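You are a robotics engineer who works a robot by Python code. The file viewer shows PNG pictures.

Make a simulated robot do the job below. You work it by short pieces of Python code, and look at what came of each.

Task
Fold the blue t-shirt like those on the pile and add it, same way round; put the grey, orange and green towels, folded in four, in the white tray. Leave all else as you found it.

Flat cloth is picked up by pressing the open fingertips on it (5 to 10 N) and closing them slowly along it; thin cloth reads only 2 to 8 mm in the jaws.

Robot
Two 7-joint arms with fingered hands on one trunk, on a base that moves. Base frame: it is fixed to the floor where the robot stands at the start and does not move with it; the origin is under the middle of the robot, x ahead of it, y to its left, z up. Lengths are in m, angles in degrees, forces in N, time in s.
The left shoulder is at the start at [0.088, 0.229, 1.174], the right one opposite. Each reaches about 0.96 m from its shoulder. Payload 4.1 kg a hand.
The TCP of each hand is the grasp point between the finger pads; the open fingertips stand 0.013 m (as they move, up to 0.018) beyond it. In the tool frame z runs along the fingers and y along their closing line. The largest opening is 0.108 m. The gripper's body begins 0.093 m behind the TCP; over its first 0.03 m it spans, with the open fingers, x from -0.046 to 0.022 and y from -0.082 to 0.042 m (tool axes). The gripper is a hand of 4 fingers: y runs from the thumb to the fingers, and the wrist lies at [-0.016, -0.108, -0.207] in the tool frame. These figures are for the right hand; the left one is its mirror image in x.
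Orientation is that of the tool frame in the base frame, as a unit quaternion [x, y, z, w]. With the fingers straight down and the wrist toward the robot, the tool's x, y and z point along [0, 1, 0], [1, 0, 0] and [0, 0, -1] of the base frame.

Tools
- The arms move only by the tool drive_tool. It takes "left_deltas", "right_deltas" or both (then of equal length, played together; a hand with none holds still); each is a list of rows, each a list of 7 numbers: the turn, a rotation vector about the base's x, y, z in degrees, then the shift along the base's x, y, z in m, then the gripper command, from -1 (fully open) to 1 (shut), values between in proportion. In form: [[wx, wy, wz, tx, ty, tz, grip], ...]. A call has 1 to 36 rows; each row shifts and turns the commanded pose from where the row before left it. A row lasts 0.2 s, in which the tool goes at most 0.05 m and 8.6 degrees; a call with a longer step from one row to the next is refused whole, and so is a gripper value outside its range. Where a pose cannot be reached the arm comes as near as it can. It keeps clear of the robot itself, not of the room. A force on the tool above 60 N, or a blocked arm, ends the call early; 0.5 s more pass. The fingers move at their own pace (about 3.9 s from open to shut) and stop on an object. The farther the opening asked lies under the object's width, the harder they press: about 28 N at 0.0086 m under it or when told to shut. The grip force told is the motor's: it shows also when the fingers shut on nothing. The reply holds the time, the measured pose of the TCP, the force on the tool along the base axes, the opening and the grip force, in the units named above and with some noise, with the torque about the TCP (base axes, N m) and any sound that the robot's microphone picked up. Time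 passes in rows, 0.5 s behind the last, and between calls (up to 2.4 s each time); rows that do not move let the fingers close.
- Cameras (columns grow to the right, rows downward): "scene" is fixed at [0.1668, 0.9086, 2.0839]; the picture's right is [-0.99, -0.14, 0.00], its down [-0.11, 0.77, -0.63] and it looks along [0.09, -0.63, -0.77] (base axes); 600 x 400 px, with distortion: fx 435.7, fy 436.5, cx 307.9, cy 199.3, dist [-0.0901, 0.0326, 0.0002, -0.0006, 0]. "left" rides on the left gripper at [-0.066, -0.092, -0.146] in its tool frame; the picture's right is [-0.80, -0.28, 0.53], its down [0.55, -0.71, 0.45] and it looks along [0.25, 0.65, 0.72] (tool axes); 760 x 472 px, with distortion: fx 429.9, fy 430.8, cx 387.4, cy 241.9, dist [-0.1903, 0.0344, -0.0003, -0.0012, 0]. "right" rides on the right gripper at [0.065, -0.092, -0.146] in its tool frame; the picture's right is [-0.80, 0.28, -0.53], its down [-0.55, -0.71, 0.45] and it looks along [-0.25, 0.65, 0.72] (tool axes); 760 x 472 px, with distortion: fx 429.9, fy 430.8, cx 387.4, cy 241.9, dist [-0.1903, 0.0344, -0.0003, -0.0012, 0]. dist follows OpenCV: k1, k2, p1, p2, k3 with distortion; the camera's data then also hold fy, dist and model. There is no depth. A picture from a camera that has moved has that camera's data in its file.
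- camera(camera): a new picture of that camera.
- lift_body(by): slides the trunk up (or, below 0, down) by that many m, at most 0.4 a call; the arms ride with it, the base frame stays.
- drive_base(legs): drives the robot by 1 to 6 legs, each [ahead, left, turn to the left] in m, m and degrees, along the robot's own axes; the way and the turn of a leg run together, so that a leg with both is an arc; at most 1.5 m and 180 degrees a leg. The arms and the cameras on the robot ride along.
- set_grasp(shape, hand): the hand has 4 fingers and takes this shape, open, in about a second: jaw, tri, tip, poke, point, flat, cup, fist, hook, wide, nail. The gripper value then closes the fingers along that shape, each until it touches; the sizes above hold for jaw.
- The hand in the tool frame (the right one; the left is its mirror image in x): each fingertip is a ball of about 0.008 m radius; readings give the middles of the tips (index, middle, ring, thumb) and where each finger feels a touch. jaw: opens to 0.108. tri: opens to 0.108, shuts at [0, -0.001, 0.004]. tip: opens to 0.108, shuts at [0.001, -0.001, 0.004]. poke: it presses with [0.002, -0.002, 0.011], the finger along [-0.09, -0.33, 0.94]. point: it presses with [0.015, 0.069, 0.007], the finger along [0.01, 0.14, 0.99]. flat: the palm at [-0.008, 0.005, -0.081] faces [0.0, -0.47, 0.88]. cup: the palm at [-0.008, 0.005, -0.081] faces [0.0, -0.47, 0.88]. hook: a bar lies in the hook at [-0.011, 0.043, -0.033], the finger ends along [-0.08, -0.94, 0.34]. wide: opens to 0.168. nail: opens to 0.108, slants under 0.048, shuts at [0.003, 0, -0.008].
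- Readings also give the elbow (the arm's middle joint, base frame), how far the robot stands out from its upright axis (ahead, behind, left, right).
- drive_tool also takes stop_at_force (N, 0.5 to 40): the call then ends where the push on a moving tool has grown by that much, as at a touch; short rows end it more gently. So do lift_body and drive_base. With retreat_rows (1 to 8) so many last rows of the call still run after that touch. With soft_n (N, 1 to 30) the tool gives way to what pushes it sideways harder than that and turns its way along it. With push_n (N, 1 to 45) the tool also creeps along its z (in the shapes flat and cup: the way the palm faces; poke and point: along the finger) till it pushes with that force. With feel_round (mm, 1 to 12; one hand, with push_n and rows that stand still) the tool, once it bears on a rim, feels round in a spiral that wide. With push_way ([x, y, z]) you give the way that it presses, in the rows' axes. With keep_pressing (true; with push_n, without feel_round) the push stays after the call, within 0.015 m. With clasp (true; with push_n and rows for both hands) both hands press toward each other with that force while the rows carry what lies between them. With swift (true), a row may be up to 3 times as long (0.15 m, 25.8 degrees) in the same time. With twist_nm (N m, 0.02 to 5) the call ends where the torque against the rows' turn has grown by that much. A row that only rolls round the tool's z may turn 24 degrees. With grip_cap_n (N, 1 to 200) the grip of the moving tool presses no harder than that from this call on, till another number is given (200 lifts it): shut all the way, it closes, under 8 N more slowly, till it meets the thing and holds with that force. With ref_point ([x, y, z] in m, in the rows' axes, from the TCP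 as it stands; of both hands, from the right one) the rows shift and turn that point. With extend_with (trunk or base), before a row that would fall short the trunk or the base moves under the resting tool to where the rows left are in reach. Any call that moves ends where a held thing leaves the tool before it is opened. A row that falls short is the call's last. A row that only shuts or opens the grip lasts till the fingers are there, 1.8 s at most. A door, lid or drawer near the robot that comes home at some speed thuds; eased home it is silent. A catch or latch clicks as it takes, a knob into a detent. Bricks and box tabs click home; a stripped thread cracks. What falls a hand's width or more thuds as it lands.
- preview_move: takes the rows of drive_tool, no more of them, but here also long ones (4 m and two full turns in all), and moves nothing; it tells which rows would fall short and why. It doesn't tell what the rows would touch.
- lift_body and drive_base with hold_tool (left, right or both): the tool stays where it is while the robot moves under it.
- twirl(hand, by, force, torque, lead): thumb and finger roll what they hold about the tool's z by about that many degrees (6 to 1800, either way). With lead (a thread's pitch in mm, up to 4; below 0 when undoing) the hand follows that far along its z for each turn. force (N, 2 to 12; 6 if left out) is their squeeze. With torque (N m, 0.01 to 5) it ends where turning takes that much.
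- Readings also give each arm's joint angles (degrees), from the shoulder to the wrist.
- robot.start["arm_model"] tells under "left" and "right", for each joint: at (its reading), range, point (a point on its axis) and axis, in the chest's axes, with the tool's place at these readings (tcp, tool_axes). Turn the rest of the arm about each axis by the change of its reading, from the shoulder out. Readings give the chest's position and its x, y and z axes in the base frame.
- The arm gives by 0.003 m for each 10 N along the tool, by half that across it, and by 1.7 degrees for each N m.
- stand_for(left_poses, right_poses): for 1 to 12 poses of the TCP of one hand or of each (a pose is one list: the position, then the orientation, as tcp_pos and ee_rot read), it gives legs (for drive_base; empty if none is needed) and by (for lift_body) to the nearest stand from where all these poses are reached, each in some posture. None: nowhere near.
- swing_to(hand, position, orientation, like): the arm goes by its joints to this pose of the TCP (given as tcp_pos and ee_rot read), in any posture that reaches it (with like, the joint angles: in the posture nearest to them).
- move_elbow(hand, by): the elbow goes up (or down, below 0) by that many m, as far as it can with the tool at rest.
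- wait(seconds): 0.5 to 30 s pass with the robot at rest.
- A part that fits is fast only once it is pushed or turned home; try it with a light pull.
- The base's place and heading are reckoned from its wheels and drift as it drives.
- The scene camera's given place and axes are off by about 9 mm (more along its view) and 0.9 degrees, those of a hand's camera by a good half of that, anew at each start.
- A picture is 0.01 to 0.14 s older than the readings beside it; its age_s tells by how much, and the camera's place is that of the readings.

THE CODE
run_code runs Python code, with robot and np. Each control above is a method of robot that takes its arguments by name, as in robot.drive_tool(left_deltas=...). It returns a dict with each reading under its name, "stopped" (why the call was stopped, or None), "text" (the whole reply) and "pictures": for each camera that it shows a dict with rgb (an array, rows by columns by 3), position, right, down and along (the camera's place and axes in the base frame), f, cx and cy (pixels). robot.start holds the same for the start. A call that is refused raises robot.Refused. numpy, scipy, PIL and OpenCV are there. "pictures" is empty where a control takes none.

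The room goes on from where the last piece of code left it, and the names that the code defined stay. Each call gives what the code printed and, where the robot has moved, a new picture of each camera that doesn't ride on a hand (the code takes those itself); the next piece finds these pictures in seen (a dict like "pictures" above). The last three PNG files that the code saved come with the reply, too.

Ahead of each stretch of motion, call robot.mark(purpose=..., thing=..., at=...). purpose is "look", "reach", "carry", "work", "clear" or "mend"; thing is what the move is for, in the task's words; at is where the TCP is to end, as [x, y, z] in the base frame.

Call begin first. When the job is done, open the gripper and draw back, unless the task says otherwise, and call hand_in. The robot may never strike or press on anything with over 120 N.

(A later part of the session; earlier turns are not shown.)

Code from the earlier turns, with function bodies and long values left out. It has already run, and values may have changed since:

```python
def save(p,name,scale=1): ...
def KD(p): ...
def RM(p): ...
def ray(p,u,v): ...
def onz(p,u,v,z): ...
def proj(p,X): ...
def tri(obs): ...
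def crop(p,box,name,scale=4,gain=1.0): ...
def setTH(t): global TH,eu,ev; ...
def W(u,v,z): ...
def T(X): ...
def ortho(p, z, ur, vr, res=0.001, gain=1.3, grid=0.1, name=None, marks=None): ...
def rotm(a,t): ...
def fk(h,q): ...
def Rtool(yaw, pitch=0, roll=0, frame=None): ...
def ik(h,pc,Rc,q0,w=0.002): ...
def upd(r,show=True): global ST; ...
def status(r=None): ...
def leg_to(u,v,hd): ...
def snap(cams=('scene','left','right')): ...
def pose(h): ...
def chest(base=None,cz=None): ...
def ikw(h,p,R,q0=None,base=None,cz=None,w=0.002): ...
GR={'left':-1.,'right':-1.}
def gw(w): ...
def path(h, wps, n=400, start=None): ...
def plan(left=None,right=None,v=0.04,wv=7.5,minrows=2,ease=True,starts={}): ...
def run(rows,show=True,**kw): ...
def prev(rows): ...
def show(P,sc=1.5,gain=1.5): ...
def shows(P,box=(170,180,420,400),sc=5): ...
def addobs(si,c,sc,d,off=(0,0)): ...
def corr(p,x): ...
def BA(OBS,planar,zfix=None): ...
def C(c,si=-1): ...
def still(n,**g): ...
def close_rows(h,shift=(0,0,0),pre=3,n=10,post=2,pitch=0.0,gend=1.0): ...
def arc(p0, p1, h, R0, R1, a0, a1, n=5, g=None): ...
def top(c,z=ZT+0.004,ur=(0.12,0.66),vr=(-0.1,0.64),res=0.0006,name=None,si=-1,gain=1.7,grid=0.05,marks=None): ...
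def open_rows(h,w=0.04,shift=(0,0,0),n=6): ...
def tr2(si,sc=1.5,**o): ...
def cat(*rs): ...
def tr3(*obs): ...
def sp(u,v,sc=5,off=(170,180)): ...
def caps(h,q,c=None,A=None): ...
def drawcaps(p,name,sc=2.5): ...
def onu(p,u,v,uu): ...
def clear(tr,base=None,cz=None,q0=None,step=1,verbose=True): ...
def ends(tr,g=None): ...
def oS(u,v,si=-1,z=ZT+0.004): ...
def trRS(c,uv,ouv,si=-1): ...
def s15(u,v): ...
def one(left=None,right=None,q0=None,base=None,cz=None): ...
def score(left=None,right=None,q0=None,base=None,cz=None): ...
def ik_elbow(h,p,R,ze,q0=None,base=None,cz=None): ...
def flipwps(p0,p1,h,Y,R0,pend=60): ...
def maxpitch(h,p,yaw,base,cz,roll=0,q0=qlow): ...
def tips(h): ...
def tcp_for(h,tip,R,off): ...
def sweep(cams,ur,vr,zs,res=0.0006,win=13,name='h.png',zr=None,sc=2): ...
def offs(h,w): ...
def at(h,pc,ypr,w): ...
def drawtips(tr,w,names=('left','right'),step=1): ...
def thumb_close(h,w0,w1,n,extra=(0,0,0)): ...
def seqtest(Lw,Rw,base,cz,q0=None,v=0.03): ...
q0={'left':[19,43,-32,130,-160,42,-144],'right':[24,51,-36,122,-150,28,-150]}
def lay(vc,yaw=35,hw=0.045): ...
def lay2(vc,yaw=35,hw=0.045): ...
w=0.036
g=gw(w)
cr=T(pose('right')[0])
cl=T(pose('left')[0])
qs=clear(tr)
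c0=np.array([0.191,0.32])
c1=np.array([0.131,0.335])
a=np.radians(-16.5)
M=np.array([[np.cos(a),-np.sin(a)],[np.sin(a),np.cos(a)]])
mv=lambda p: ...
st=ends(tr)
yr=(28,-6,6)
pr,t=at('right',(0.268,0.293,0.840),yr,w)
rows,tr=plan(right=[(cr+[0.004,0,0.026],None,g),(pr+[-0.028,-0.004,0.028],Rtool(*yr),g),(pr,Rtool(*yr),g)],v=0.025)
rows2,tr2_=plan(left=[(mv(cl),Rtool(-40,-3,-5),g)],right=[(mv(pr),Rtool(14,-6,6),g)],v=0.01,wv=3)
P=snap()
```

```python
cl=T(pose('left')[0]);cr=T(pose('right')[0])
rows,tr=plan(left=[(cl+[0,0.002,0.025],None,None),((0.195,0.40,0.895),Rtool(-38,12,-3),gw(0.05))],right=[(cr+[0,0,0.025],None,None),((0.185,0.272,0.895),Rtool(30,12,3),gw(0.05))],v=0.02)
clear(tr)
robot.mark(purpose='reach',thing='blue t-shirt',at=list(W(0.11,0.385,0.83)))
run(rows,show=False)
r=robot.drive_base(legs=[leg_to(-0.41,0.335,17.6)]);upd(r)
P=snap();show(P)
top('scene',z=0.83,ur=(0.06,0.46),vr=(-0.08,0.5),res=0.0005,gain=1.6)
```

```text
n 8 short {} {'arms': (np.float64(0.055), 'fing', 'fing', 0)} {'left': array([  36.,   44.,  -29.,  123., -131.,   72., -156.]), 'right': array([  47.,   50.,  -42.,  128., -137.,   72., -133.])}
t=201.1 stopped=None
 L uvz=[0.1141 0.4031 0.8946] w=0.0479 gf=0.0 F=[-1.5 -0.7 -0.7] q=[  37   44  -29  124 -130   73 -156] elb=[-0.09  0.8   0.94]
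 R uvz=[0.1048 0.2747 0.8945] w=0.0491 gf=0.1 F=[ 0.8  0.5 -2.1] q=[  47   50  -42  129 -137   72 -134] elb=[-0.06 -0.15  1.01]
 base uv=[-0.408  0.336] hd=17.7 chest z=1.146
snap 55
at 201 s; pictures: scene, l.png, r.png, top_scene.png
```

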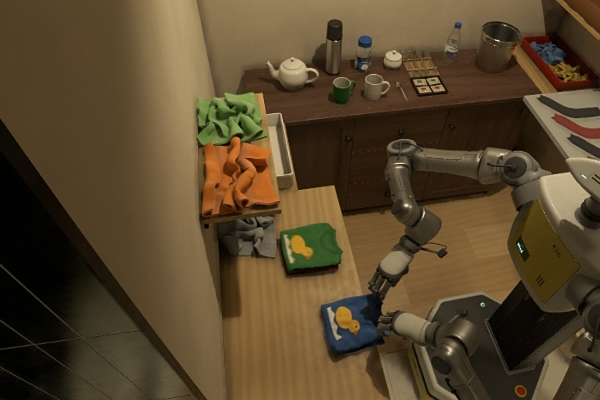

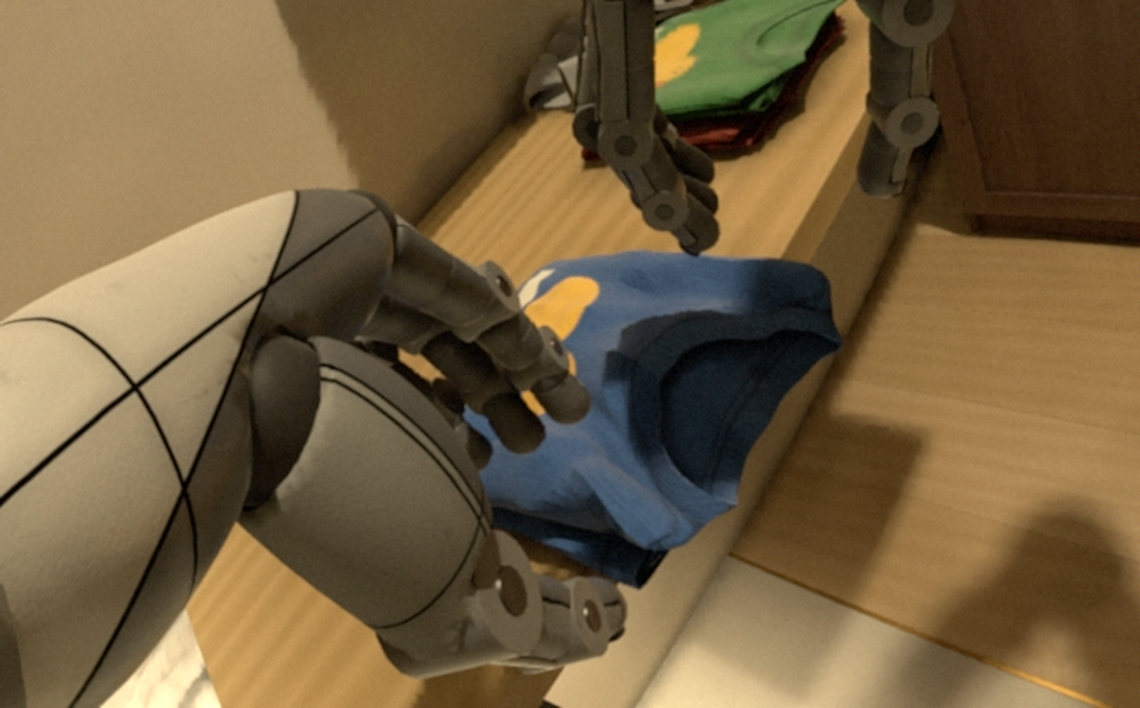

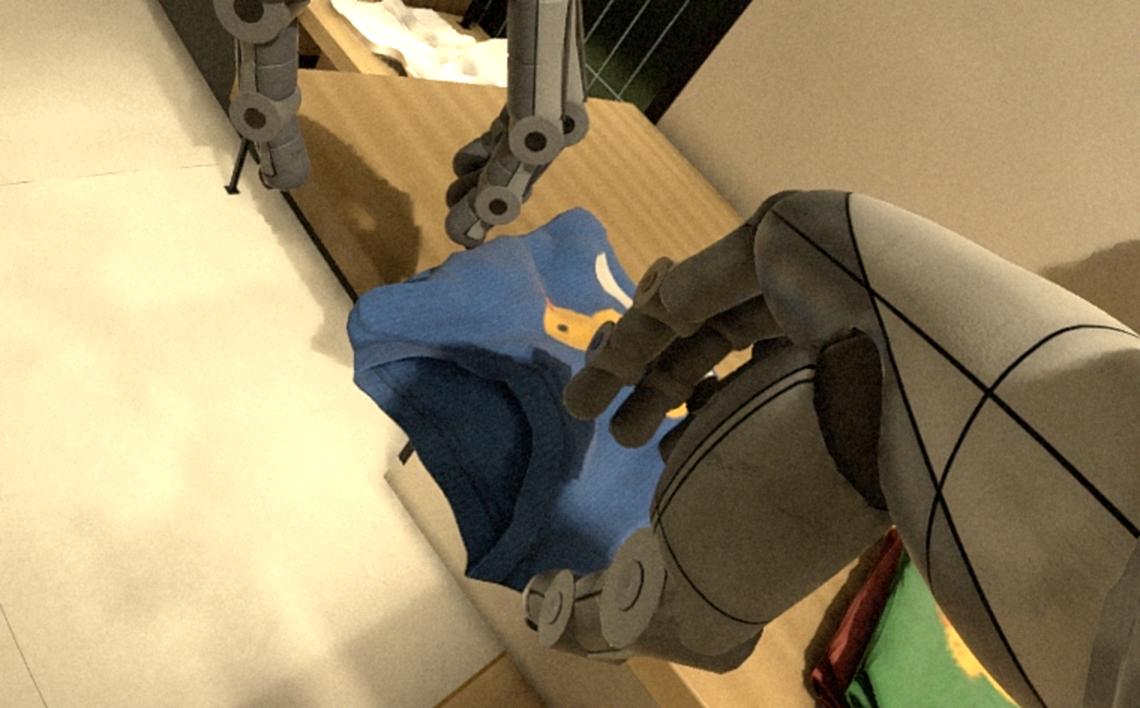

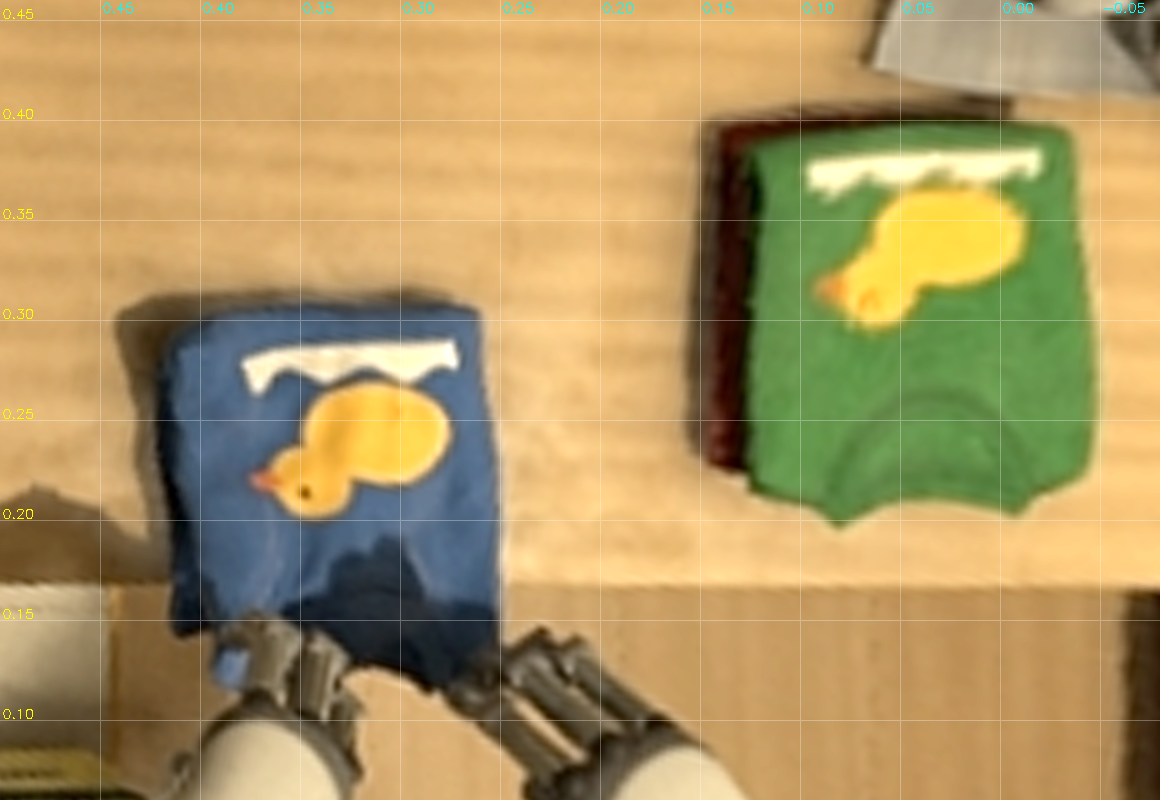

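```python
w=0.06;g=gw(w);VC=0.335;HW=0.047
RL,RR=Rtool(-38,44,0),Rtool(38,44,0)
rows,tr=plan(left=[((0.092,0.398,0.872),Rtool(-38,28,-1),g),((0.092,VC+HW+0.004,0.826),RL,g)],right=[((0.088,0.276,0.872),Rtool(35,28,1),g),((0.092,VC-HW-0.004,0.826),RR,g)],v=0.02,wv=6)
qs=clear(tr);r=prev(rows)
rows2,tr2_=plan(left=[((0.168,VC+HW-0.008,0.826),RL,g)],right=[((0.168,VC-HW+0.008,0.826),RR,g)],v=0.02,starts=ends(tr,g))
clear(tr2_,q0=qs);r=prev(cat(rows,rows2))
```

```text
n 9 short {} {'arms': (np.float64(0.057), 'fing', 'fing', 8)} {'left': array([   7.,   40.,  -29.,  127., -161.,   28., -159.]), 'right': array([   8.,   41.,  -30.,  128., -163.,   28., -157.])}
8 rows; every row is in reach
left fingertips at the last pose, as now bent (base frame): [[-0.006, 0.379, 0.844], [0.001, 0.396, 0.844], [0.005, 0.414, 0.848], [-0.047, 0.407, 0.8]]
right fingertips at the last pose, as now bent (base frame): [[0.01, 0.325, 0.844], [0.026, 0.315, 0.845], [0.038, 0.303, 0.848], [-0.007, 0.279, 0.8]]
n 7 short {} {('left', 'table'): (np.float64(0.05), 'palm', 6), ('right', 'table'): (np.float64(0.05), 'palm', 6), 'arms': (np.float64(0.033), 'fing', 'fing', 6)} {'left': array([  18.,   39.,  -32.,  115., -158.,   25., -159.]), 'right': array([  19.,   40.,  -33.,  116., -159.,   25., -156.])}
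14 rows; every row is in reach
left fingertips at the last pose, as now bent (base frame): [[0.07, 0.39, 0.844], [0.077, 0.408, 0.844], [0.081, 0.426, 0.848], [0.029, 0.418, 0.8]]
right fingertips at the last pose, as now bent (base frame): [[0.079, 0.36, 0.844], [0.095, 0.349, 0.845], [0.107, 0.337, 0.848], [0.062, 0.314, 0.8]]
at 201 s; pictures: scene
```

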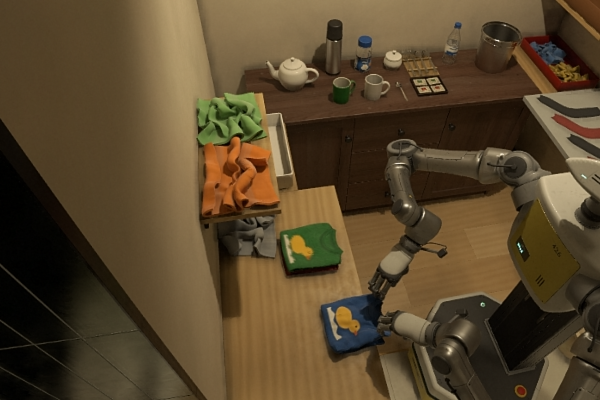

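```python
run(rows)
P=snap();show(P);print(tips('left'),tips('right'))
```

```text
t=203.0 stopped=None
 L uvz=[0.0934 0.3857 0.8252] w=0.0596 gf=0.0 F=[-2.9 -1.4 -3.1] q=[   8   41  -30  128 -164   28 -156] elb=[-0.26  0.81  0.85]
 R uvz=[0.093  0.2844 0.8247] w=0.0585 gf=0.0 F=[ 0.2 -0.2  3.9] q=[   8   41  -30  128 -164   28 -156] elb=[-0.26 -0.14  0.85]
 base uv=[-0.408  0.336] hd=17.7 chest z=1.146
snap 56
[array([0.1117, 0.3602, 0.8478]), array([0.1235, 0.3729, 0.8484]), array([0.1317, 0.3904, 0.8514]), array([0.0766, 0.4046, 0.7966])] [array([0.1107, 0.3094, 0.848 ]), array([0.1228, 0.2953, 0.8483]), array([0.1309, 0.2796, 0.8513]), array([0.076 , 0.2656, 0.7963])]
at 203 s; pictures: scene, l.png, r.png
```

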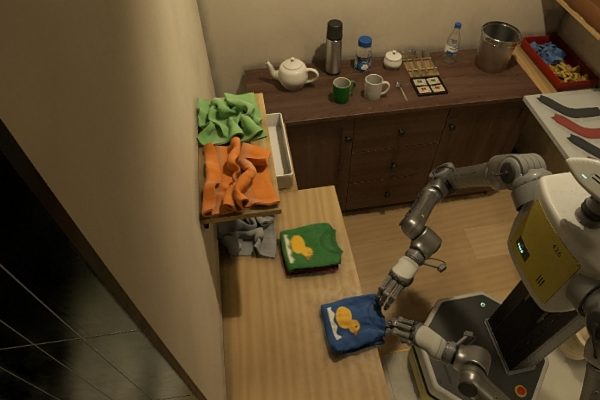

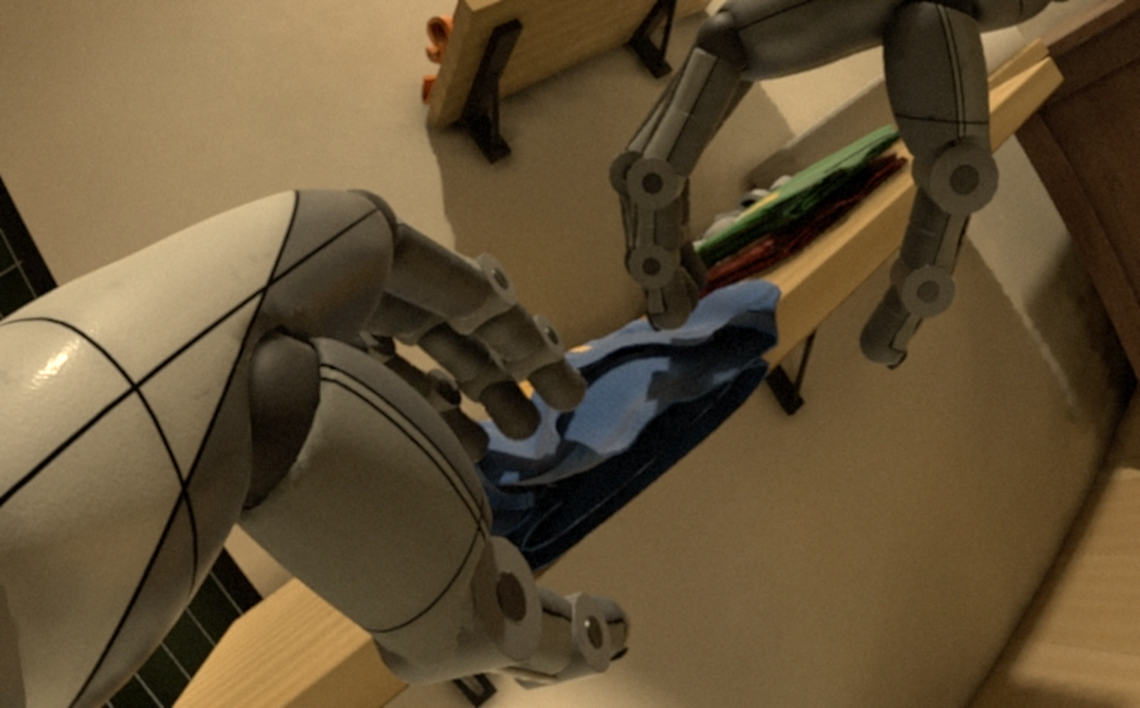

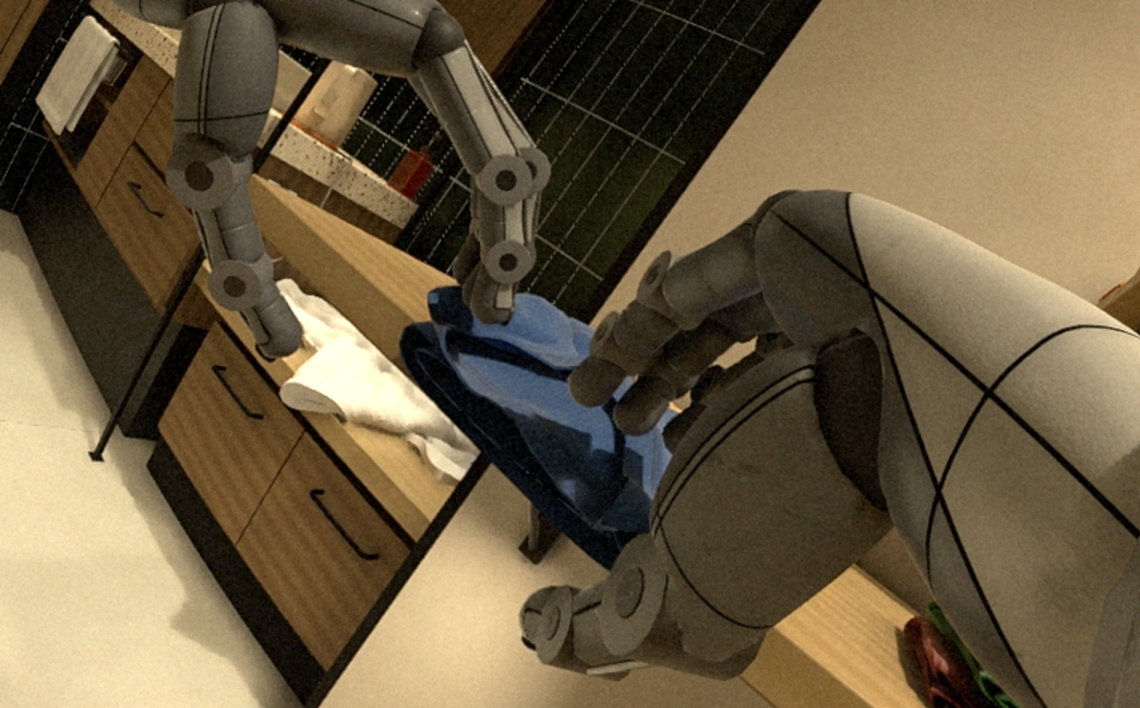

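```python
tr2(-1,L=(532,570),R=(402,358))
tr2(-1,L=(768,372),R=(612,570))
tr2(-1,L=(778,343),R=(592,527))
tr2(-1,L=(600,460),R=(445,358))
crop(P['left'],(300,160,560,420),'l.png',4,2.6)
crop(P['right'],(220,160,480,420),'r.png',4,2.6)
for c,px in [('left',(600,524)),('left',(700,441)),('right',(480,450)),('right',(560,530))]:
    for u in (0.135,0.142): print(c,T(onu(C(c,-1),px[0]/1.5,px[1]/1.5,u)).round(3),end=' ')
    print()
```

```text
[0.1385 0.3998 0.8017] [0.0003, 0.0003]
[0.1353 0.2735 0.7981] [0.0012, 0.0012]
[0.1091 0.2818 0.812 ] [0.0009, 0.0009]
[0.1138 0.3647 0.8209] [0.0012, 0.0012]
left [0.241 0.313 0.799] left [0.247 0.309 0.797] 
left [0.225 0.263 0.797] left [0.231 0.258 0.795] 
right [0.232 0.285 0.797] right [0.24  0.286 0.794] 
right [0.219 0.242 0.795] right [0.226 0.242 0.793]
at 203 s; pictures: l.png, r.png
```

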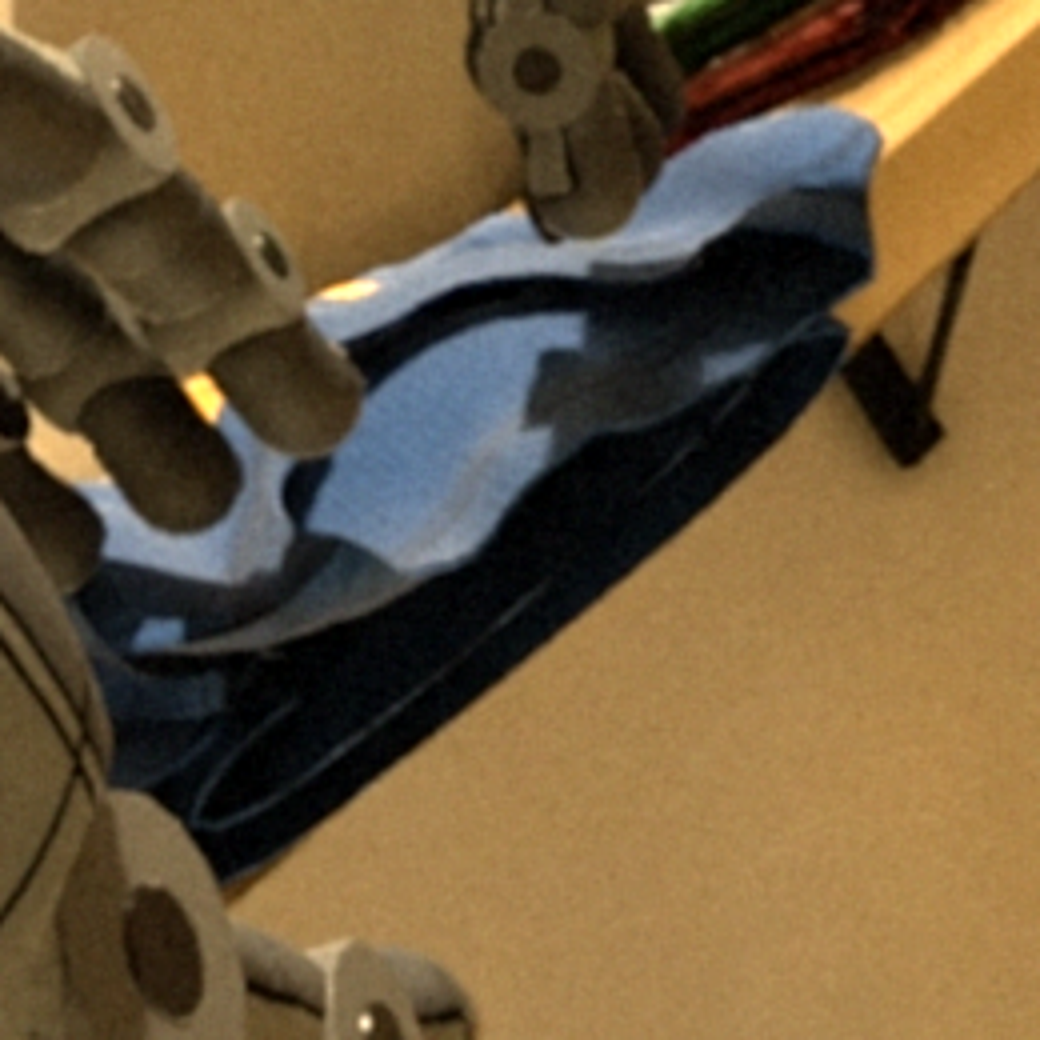

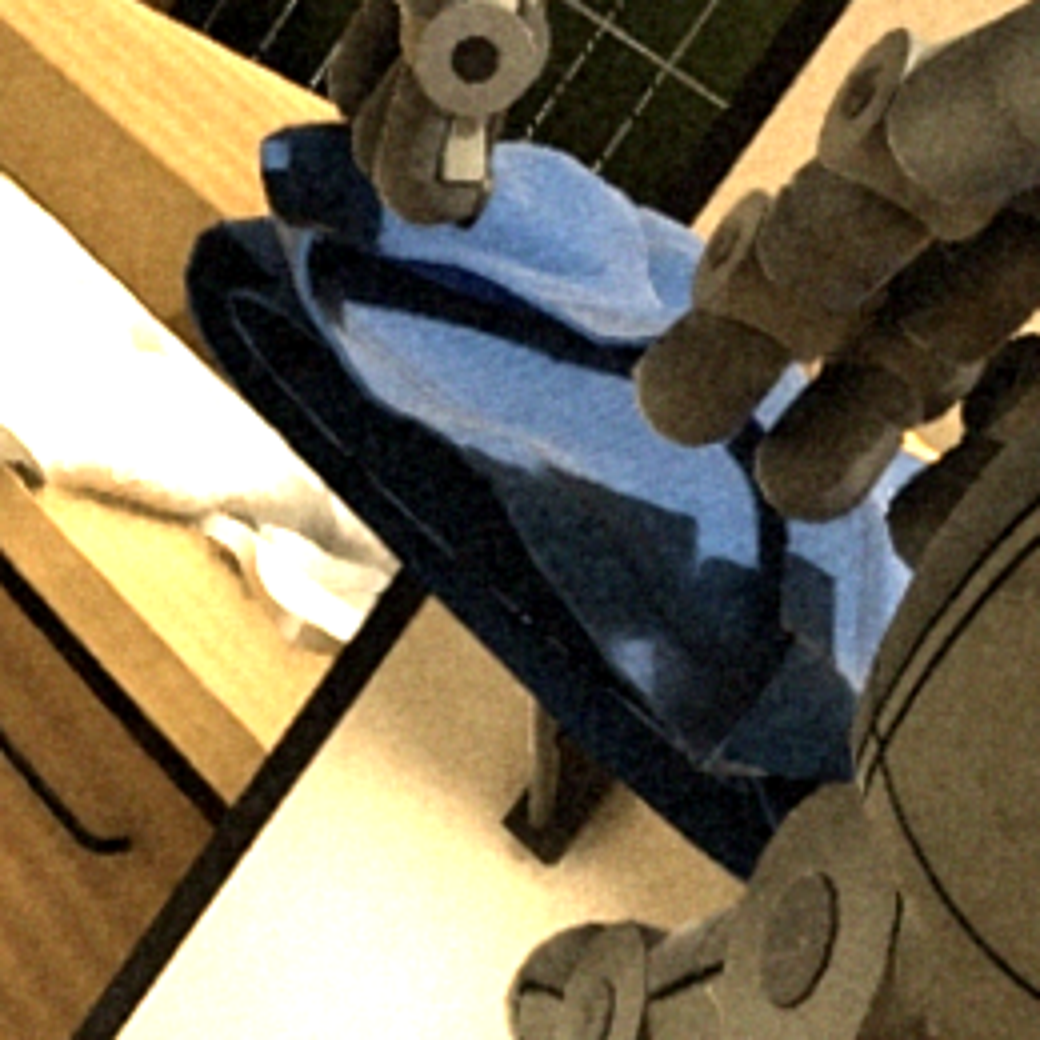

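```python
def offs(h,w):
    s=1 if h=='right' else -1
    y=w/2+0.0075
    return np.array([[0.009*s,y,0.004],[-0.0097*s,y,0.004],[-0.0275*s,y,0.0],[-(0.07*w-0.001)*s,-y,0.0025]])
def att(h,tp,ypr,w):
    R=Rtool(*ypr);o=offs(h,w);p=np.array(tp)-T(R@o[3])
    return p,np.array([p+T(R@x) for x in o])
VC=0.332
def both(u,hw,z,w,pitch=46,yaw=38,vc=None):
    vc=VC if vc is None else vc
    o=[]
    for h,s in(('left',1),('right',-1)):
        p,t=att(h,(u,vc+s*hw,z),(-s*yaw,pitch,0),w);o.append((p,Rtool(-s*yaw,pitch,0),gw(w) if w>0.013 else 1))
    return o
A=[both(0.090,0.072,0.785,0.074),both(0.125,0.070,0.784,0.074),both(0.149,0.066,0.785,0.072)]
print(att('left',(0.149,VC+0.066,0.785),(-38,46,0),0.072)[1].round(3),att('right',(0.149,VC-0.066,0.785),(38,46,0),0.072)[1].round(3))
rows,tr=plan(left=[a[0] for a in A],right=[a[1] for a in A],v=0.012)
clear(tr);r=prev(rows)
if 'every row' in r['text']:
    robot.mark(purpose='reach',thing='blue t-shirt',at=list(W(*A[-1][0][0])))
    run(rows)
    P=snap();show(P);print(tips('left'),tips('right'))
```

```text
[[0.189 0.35  0.847]
 [0.201 0.365 0.847]
 [0.21  0.38  0.849]
 [0.149 0.398 0.785]] [[0.189 0.314 0.847]
 [0.201 0.299 0.847]
 [0.21  0.284 0.849]
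 [0.149 0.266 0.785]]
n 10 short {} {('left', 'table'): (np.float64(0.041), 'palm', 9), ('right', 'table'): (np.float64(0.041), 'palm', 9), 'arms': (np.float64(0.047), 'fing', 'fing', 9)} {'left': array([  17.,   39.,  -33.,  114., -161.,   21., -157.]), 'right': array([  17.,   40.,  -33.,  114., -160.,   20., -156.])}
9 rows; every row is in reach
left fingertips at the last pose, as now bent (base frame): [[0.071, 0.392, 0.841], [0.078, 0.409, 0.842], [0.082, 0.428, 0.845], [0.026, 0.423, 0.788]]
right fingertips at the last pose, as now bent (base frame): [[0.083, 0.352, 0.842], [0.099, 0.342, 0.843], [0.111, 0.33, 0.846], [0.064, 0.302, 0.789]]
t=205.2 stopped=None
 L uvz=[0.1684 0.3779 0.818 ] w=0.0734 gf=0.0 F=[-1.9 -0.6 -2.7] q=[  17   40  -34  115 -162   21 -154] elb=[-0.2   0.8   0.86]
 R uvz=[0.1688 0.2867 0.8183] w=0.0729 gf=0.0 F=[-1.8 -0.6  0.5] q=[  17   41  -33  115 -162   21 -154] elb=[-0.2  -0.13  0.87]
 base uv=[-0.408  0.336] hd=17.7 chest z=1.146
snap 57
[array([0.19  , 0.351 , 0.8446]), array([0.1995, 0.3641, 0.8458]), array([0.2101, 0.3805, 0.8492]), array([0.1492, 0.3998, 0.7846])] [array([0.1894, 0.3149, 0.8471]), array([0.2   , 0.3002, 0.8469]), array([0.2098, 0.2843, 0.8507]), array([0.149 , 0.2652, 0.7847])]
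at 205 s; pictures: scene, l.png, r.png
```

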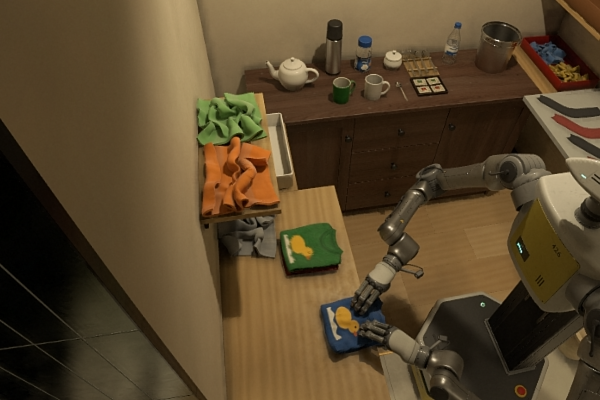

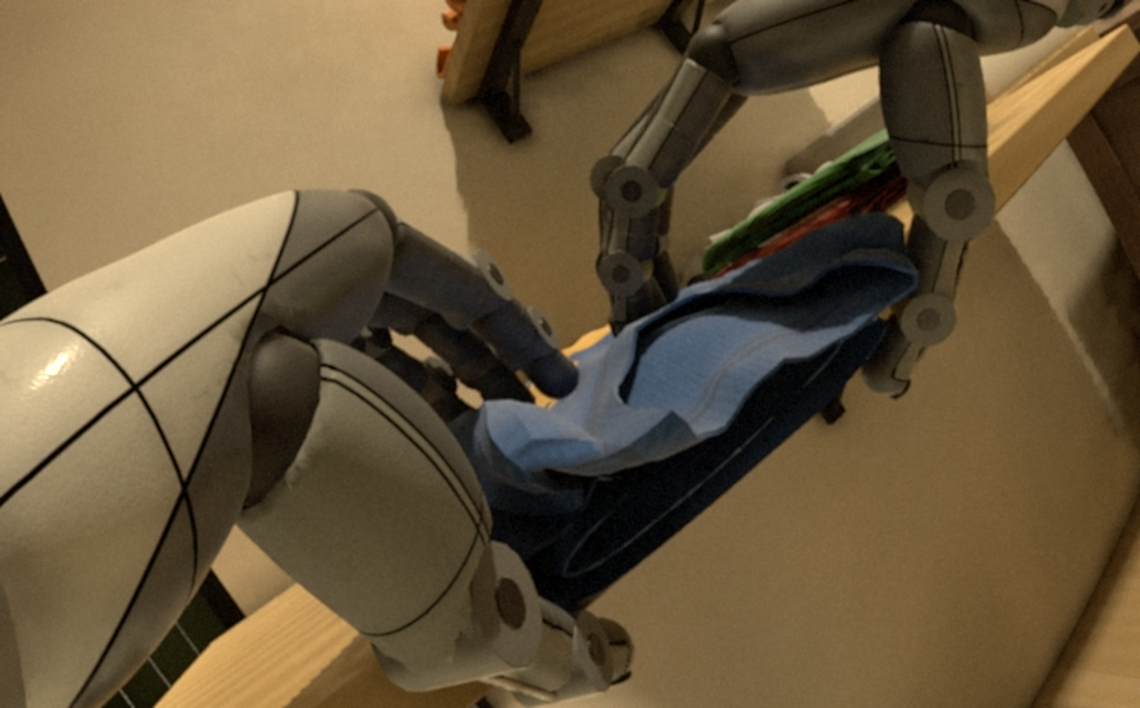

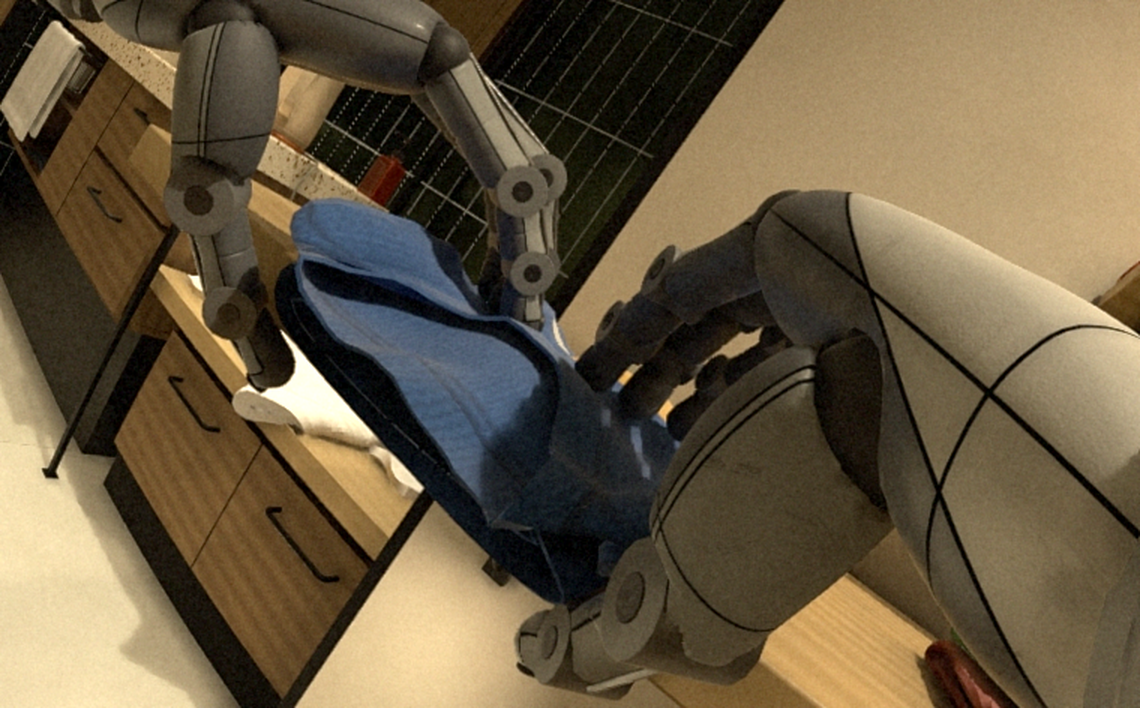

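```python
tr2(-1,L=(570,610),R=(278,292));tr2(-1,L=(882,322),R=(565,600))
VC=0.333
A=[both(0.149,0.055,0.792,0.060,46,37),both(0.1495,0.052,0.806,0.048,46,36),both(0.150,0.052,0.815,0.034,46,36)]
for a,w_ in zip([(0.149,0.055,0.792),(0.1495,0.052,0.806),(0.150,0.052,0.815)],(0.06,0.048,0.034)): print(att('left',(a[0],VC+a[1],a[2]),(-36.5,46,0),w_)[1].round(3).tolist())
rows,tr=plan(left=[a[0] for a in A],right=[a[1] for a in A],v=0.0035,ease=False)
B=both(0.152,0.052,0.819,0.012,46,36)
rows2,tr2_=plan(left=[B[0]],right=[B[1]],minrows=6,ease=False,starts=ends(tr,gw(0.034)))
rows=cat(rows,rows2,still(2,left=1,right=1))
clear(tr);r=prev(rows);print(B[0][0],B[1][0])
if 'every row' in r['text']:
    run(rows,grip_cap_n=14)
    P=snap();show(P);print(tips('left'),tips('right'))
```

```text
[0.1379 0.4026 0.8043] [0.0019, 0.0019]
[0.1406 0.2673 0.7998] [0.0015, 0.0015]
[[0.184, 0.347, 0.845], [0.196, 0.362, 0.845], [0.204, 0.378, 0.848], [0.149, 0.388, 0.792]]
[[0.179, 0.349, 0.85], [0.19, 0.364, 0.85], [0.198, 0.38, 0.853], [0.15, 0.385, 0.806]]
[[0.172, 0.356, 0.849], [0.183, 0.371, 0.849], [0.191, 0.387, 0.852], [0.15, 0.385, 0.815]]
n 9 short {} {('left', 'table'): (np.float64(0.041), 'palm', 0), ('right', 'table'): (np.float64(0.041), 'palm', 0), 'arms': (np.float64(0.033), 'fing', 'fing', 5)} {'left': array([  15.,   37.,  -30.,  118., -163.,   26., -156.]), 'right': array([  15.,   38.,  -30.,  118., -163.,   26., -156.])}
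16 rows; every row is in reach
left fingertips at the last pose, as now bent (base frame): [[0.066, 0.392, 0.858], [0.071, 0.408, 0.859], [0.074, 0.427, 0.862], [0.011, 0.424, 0.796]]
right fingertips at the last pose, as now bent (base frame): [[0.078, 0.351, 0.859], [0.092, 0.341, 0.859], [0.105, 0.328, 0.862], [0.052, 0.294, 0.796]]
[0.1582 0.3807 0.8304] [0.1582 0.2853 0.8304]
t=208.9 stopped=None
 L uvz=[0.1582 0.3802 0.8306] w=0.0187 gf=6.2 F=[-2.5 -2.1 -2.7] q=[  14   38  -30  119 -164   26 -155] elb=[-0.22  0.79  0.85]
 R uvz=[0.1583 0.2849 0.8311] w=0.0000 gf=13.9 F=[0.7 3.4 5. ] q=[  14   39  -30  119 -163   25 -155] elb=[-0.22 -0.13  0.86]
 base uv=[-0.408  0.336] hd=17.7 chest z=1.146
snap 58
[array([0.1644, 0.3662, 0.8392]), array([0.174 , 0.3798, 0.8398]), array([0.1804, 0.3971, 0.8392]), array([0.1516, 0.3843, 0.8207])] [array([0.1595, 0.2985, 0.8319]), array([0.1709, 0.2828, 0.8316]), array([0.176 , 0.2634, 0.8307]), array([0.1527, 0.2807, 0.8184])]
at 209 s; pictures: scene, l.png, r.png
```

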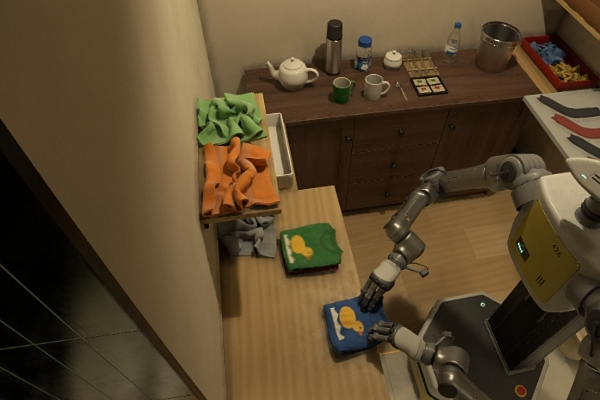

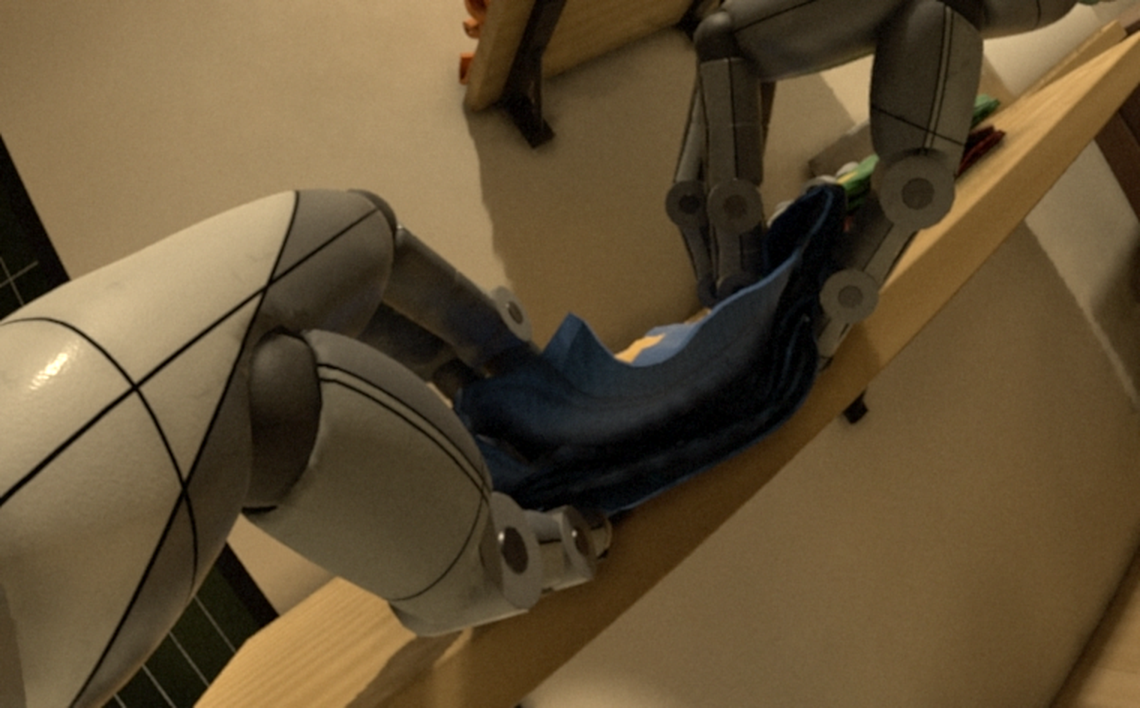

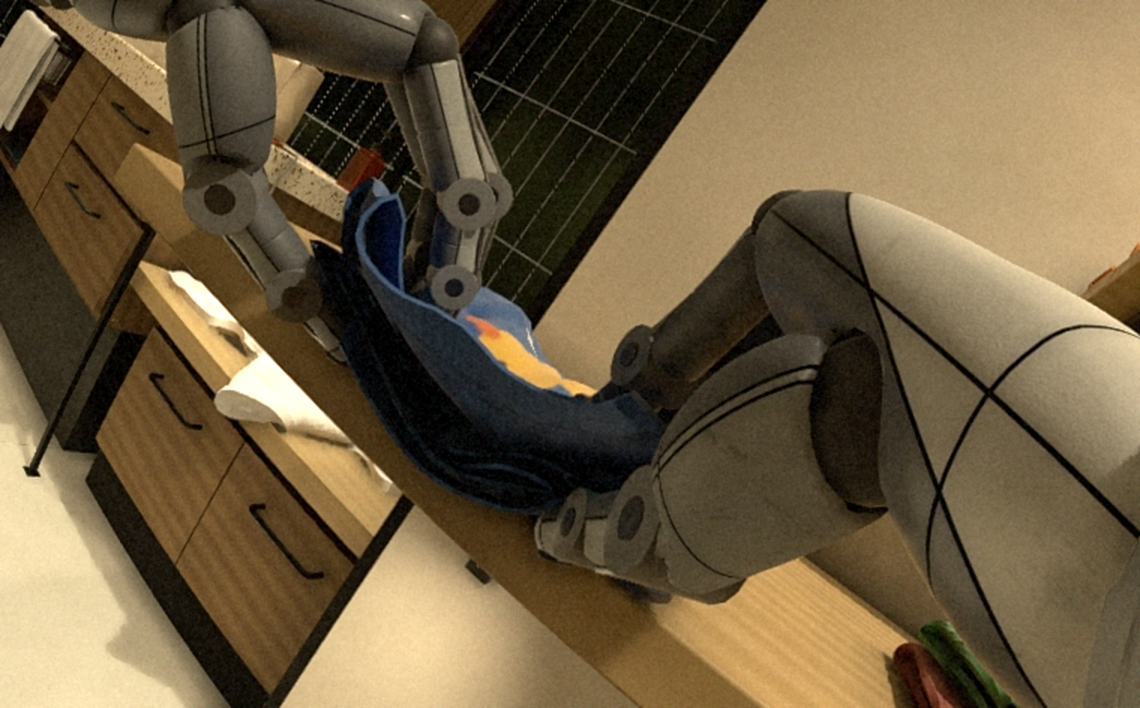

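```python
P=snap();r=robot.camera(camera='left');print({k:r[k] for k in r if 'grip' in k})
top('scene',z=0.83,ur=(0.06,0.46),vr=(-0.08,0.5),res=0.0005,gain=1.6,marks=[T(pose(h)[0]) for h in('left','right')])
crop(P['left'],(280,100,620,400),'l.png',3.5,2.8)
crop(P['right'],(160,100,480,400),'r.png',3.5,2.8)
```

```text
snap 59
{}
at 212 s; pictures: top_scene.png, l.png, r.png
```

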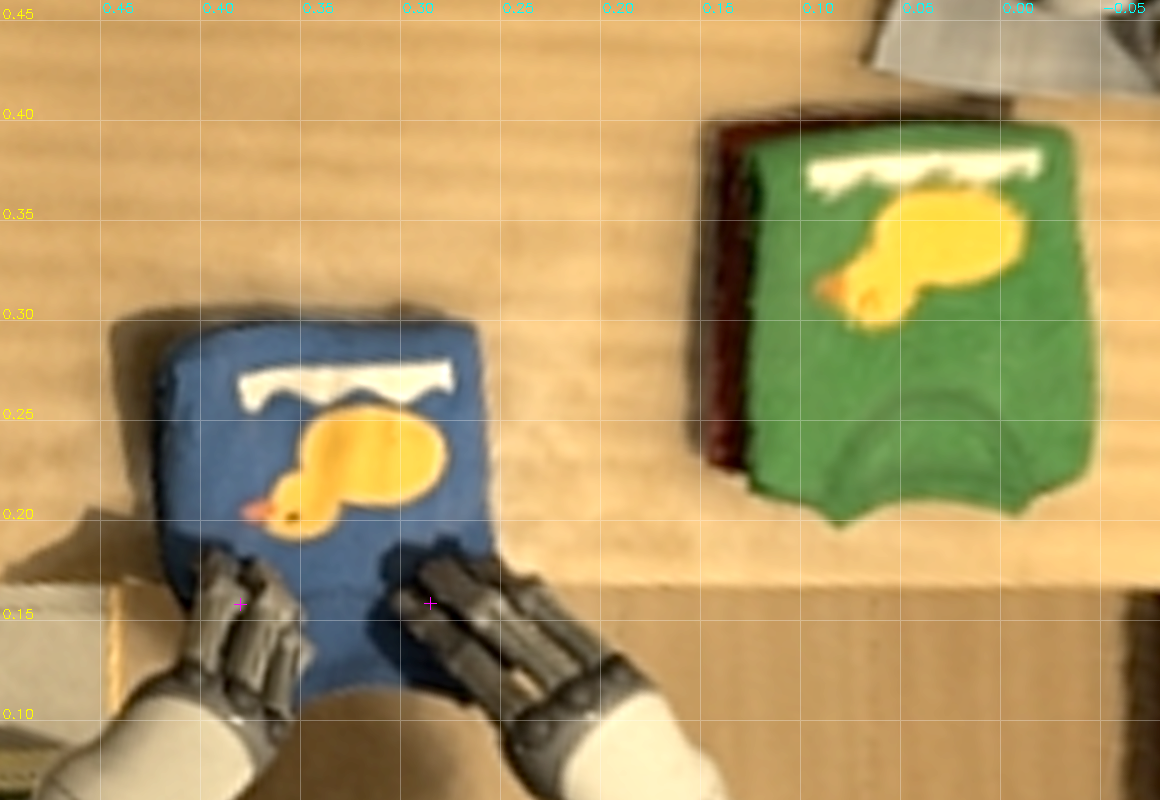

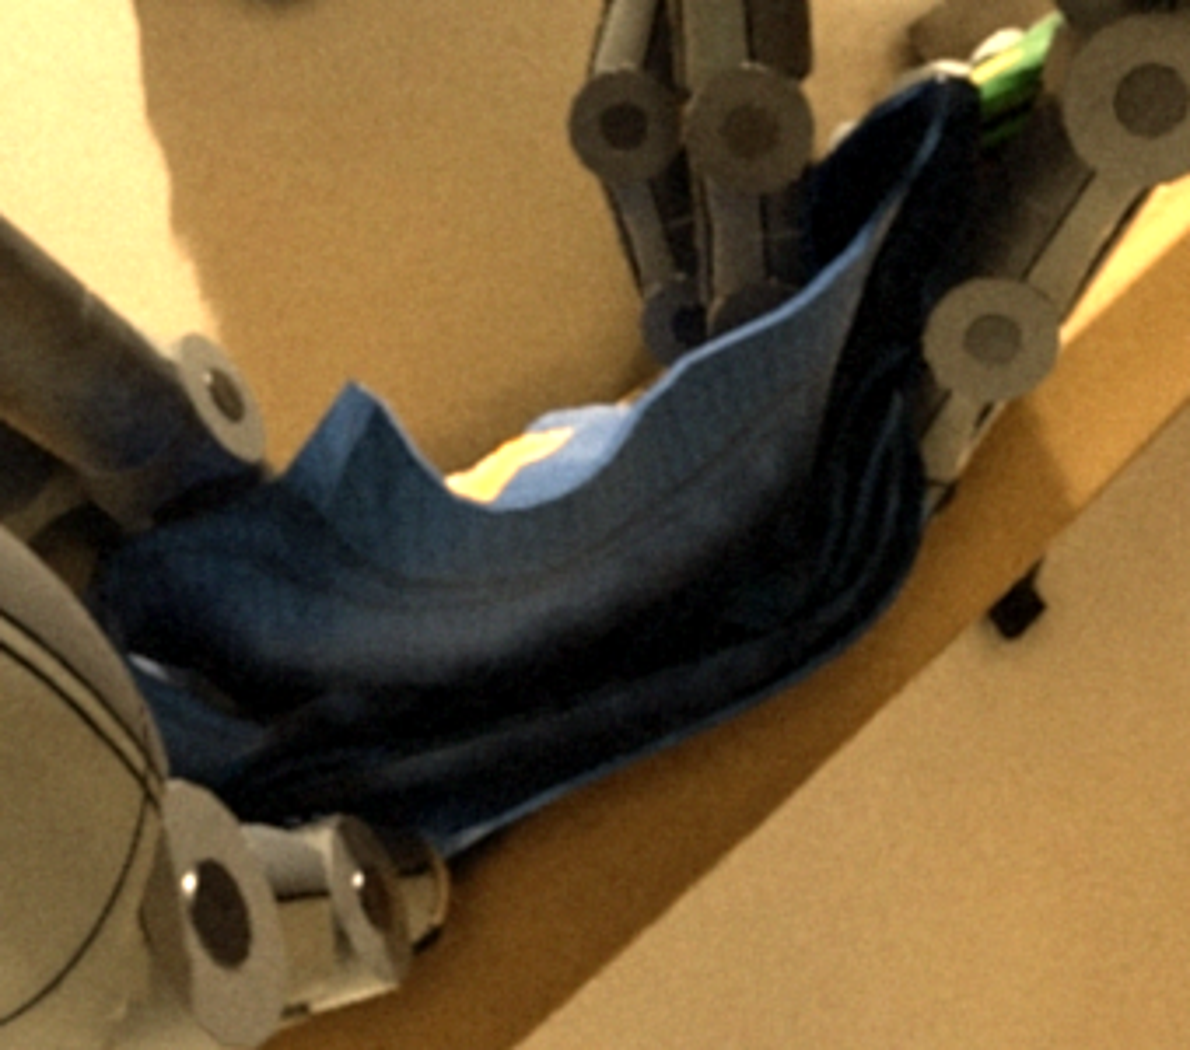

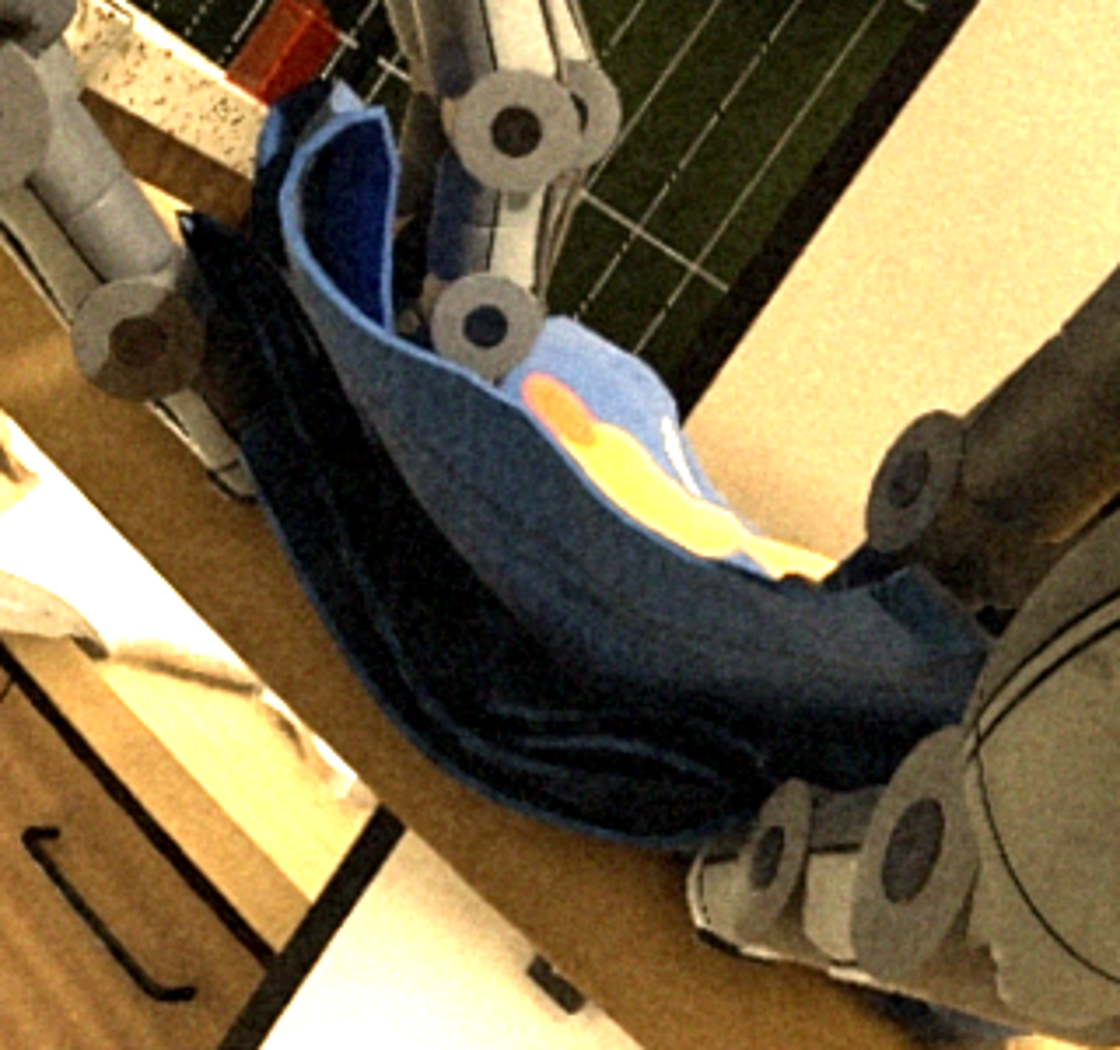

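```python
def pair(P_,vc,hw=0.0477,yaw=36):
    return [[((u,vc+s*hw,z),Rtool(-s*yaw,p,0),1) for (u,z),p in P_] for s in(1,-1)]
Lw,Rw=pair([((0.165,0.865),46),((0.205,0.93),44),((0.262,0.99),41),((0.31,1.025),38)],0.3327,0.049)
rows,tr=plan(left=Lw,right=Rw,v=0.02)
clear(tr);r=prev(rows)
if 'every row' in r['text']:
    robot.mark(purpose='carry',thing='blue t-shirt',at=list(W(0.257,0.093,0.872)))
    run(rows,grip_cap_n=14)
    P=snap();show(P);shows(P)
```

```text
n 16 short {} {('left', 'table'): (np.float64(0.057), 'palm', 0), ('right', 'table'): (np.float64(0.058), 'palm', 0), 'arms': (np.float64(0.048), 'fing', 'fing', 14)} {'left': array([  51.,   43.,  -31.,  100., -131.,   43., -162.]), 'right': array([  51.,   45.,  -32.,  100., -131.,   42., -161.])}
15 rows; every row is in reach
left fingertips at the last pose, as now bent (base frame): [[0.191, 0.445, 1.028], [0.195, 0.463, 1.028], [0.196, 0.481, 1.028], [0.174, 0.459, 1.015]]
right fingertips at the last pose, as now bent (base frame): [[0.207, 0.377, 1.024], [0.224, 0.366, 1.024], [0.233, 0.35, 1.024], [0.206, 0.359, 1.013]]
t=217.8 stopped=None
 L uvz=[0.3107 0.381  1.0251] w=0.0043 gf=13.9 F=[-0.9 -3.1 -2.3] q=[  56   48  -38  101 -132   39 -154] elb=[-0.03  0.8   1.04]
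 R uvz=[0.3108 0.2841 1.025 ] w=0.0000 gf=14.1 F=[-1.   1.1 -0.3] q=[  55   49  -38  102 -133   39 -153] elb=[-0.03 -0.13  1.05]
 base uv=[-0.408  0.336] hd=17.7 chest z=1.145
snap 60
at 218 s; pictures: scene, l.png, r.png, s.png
```

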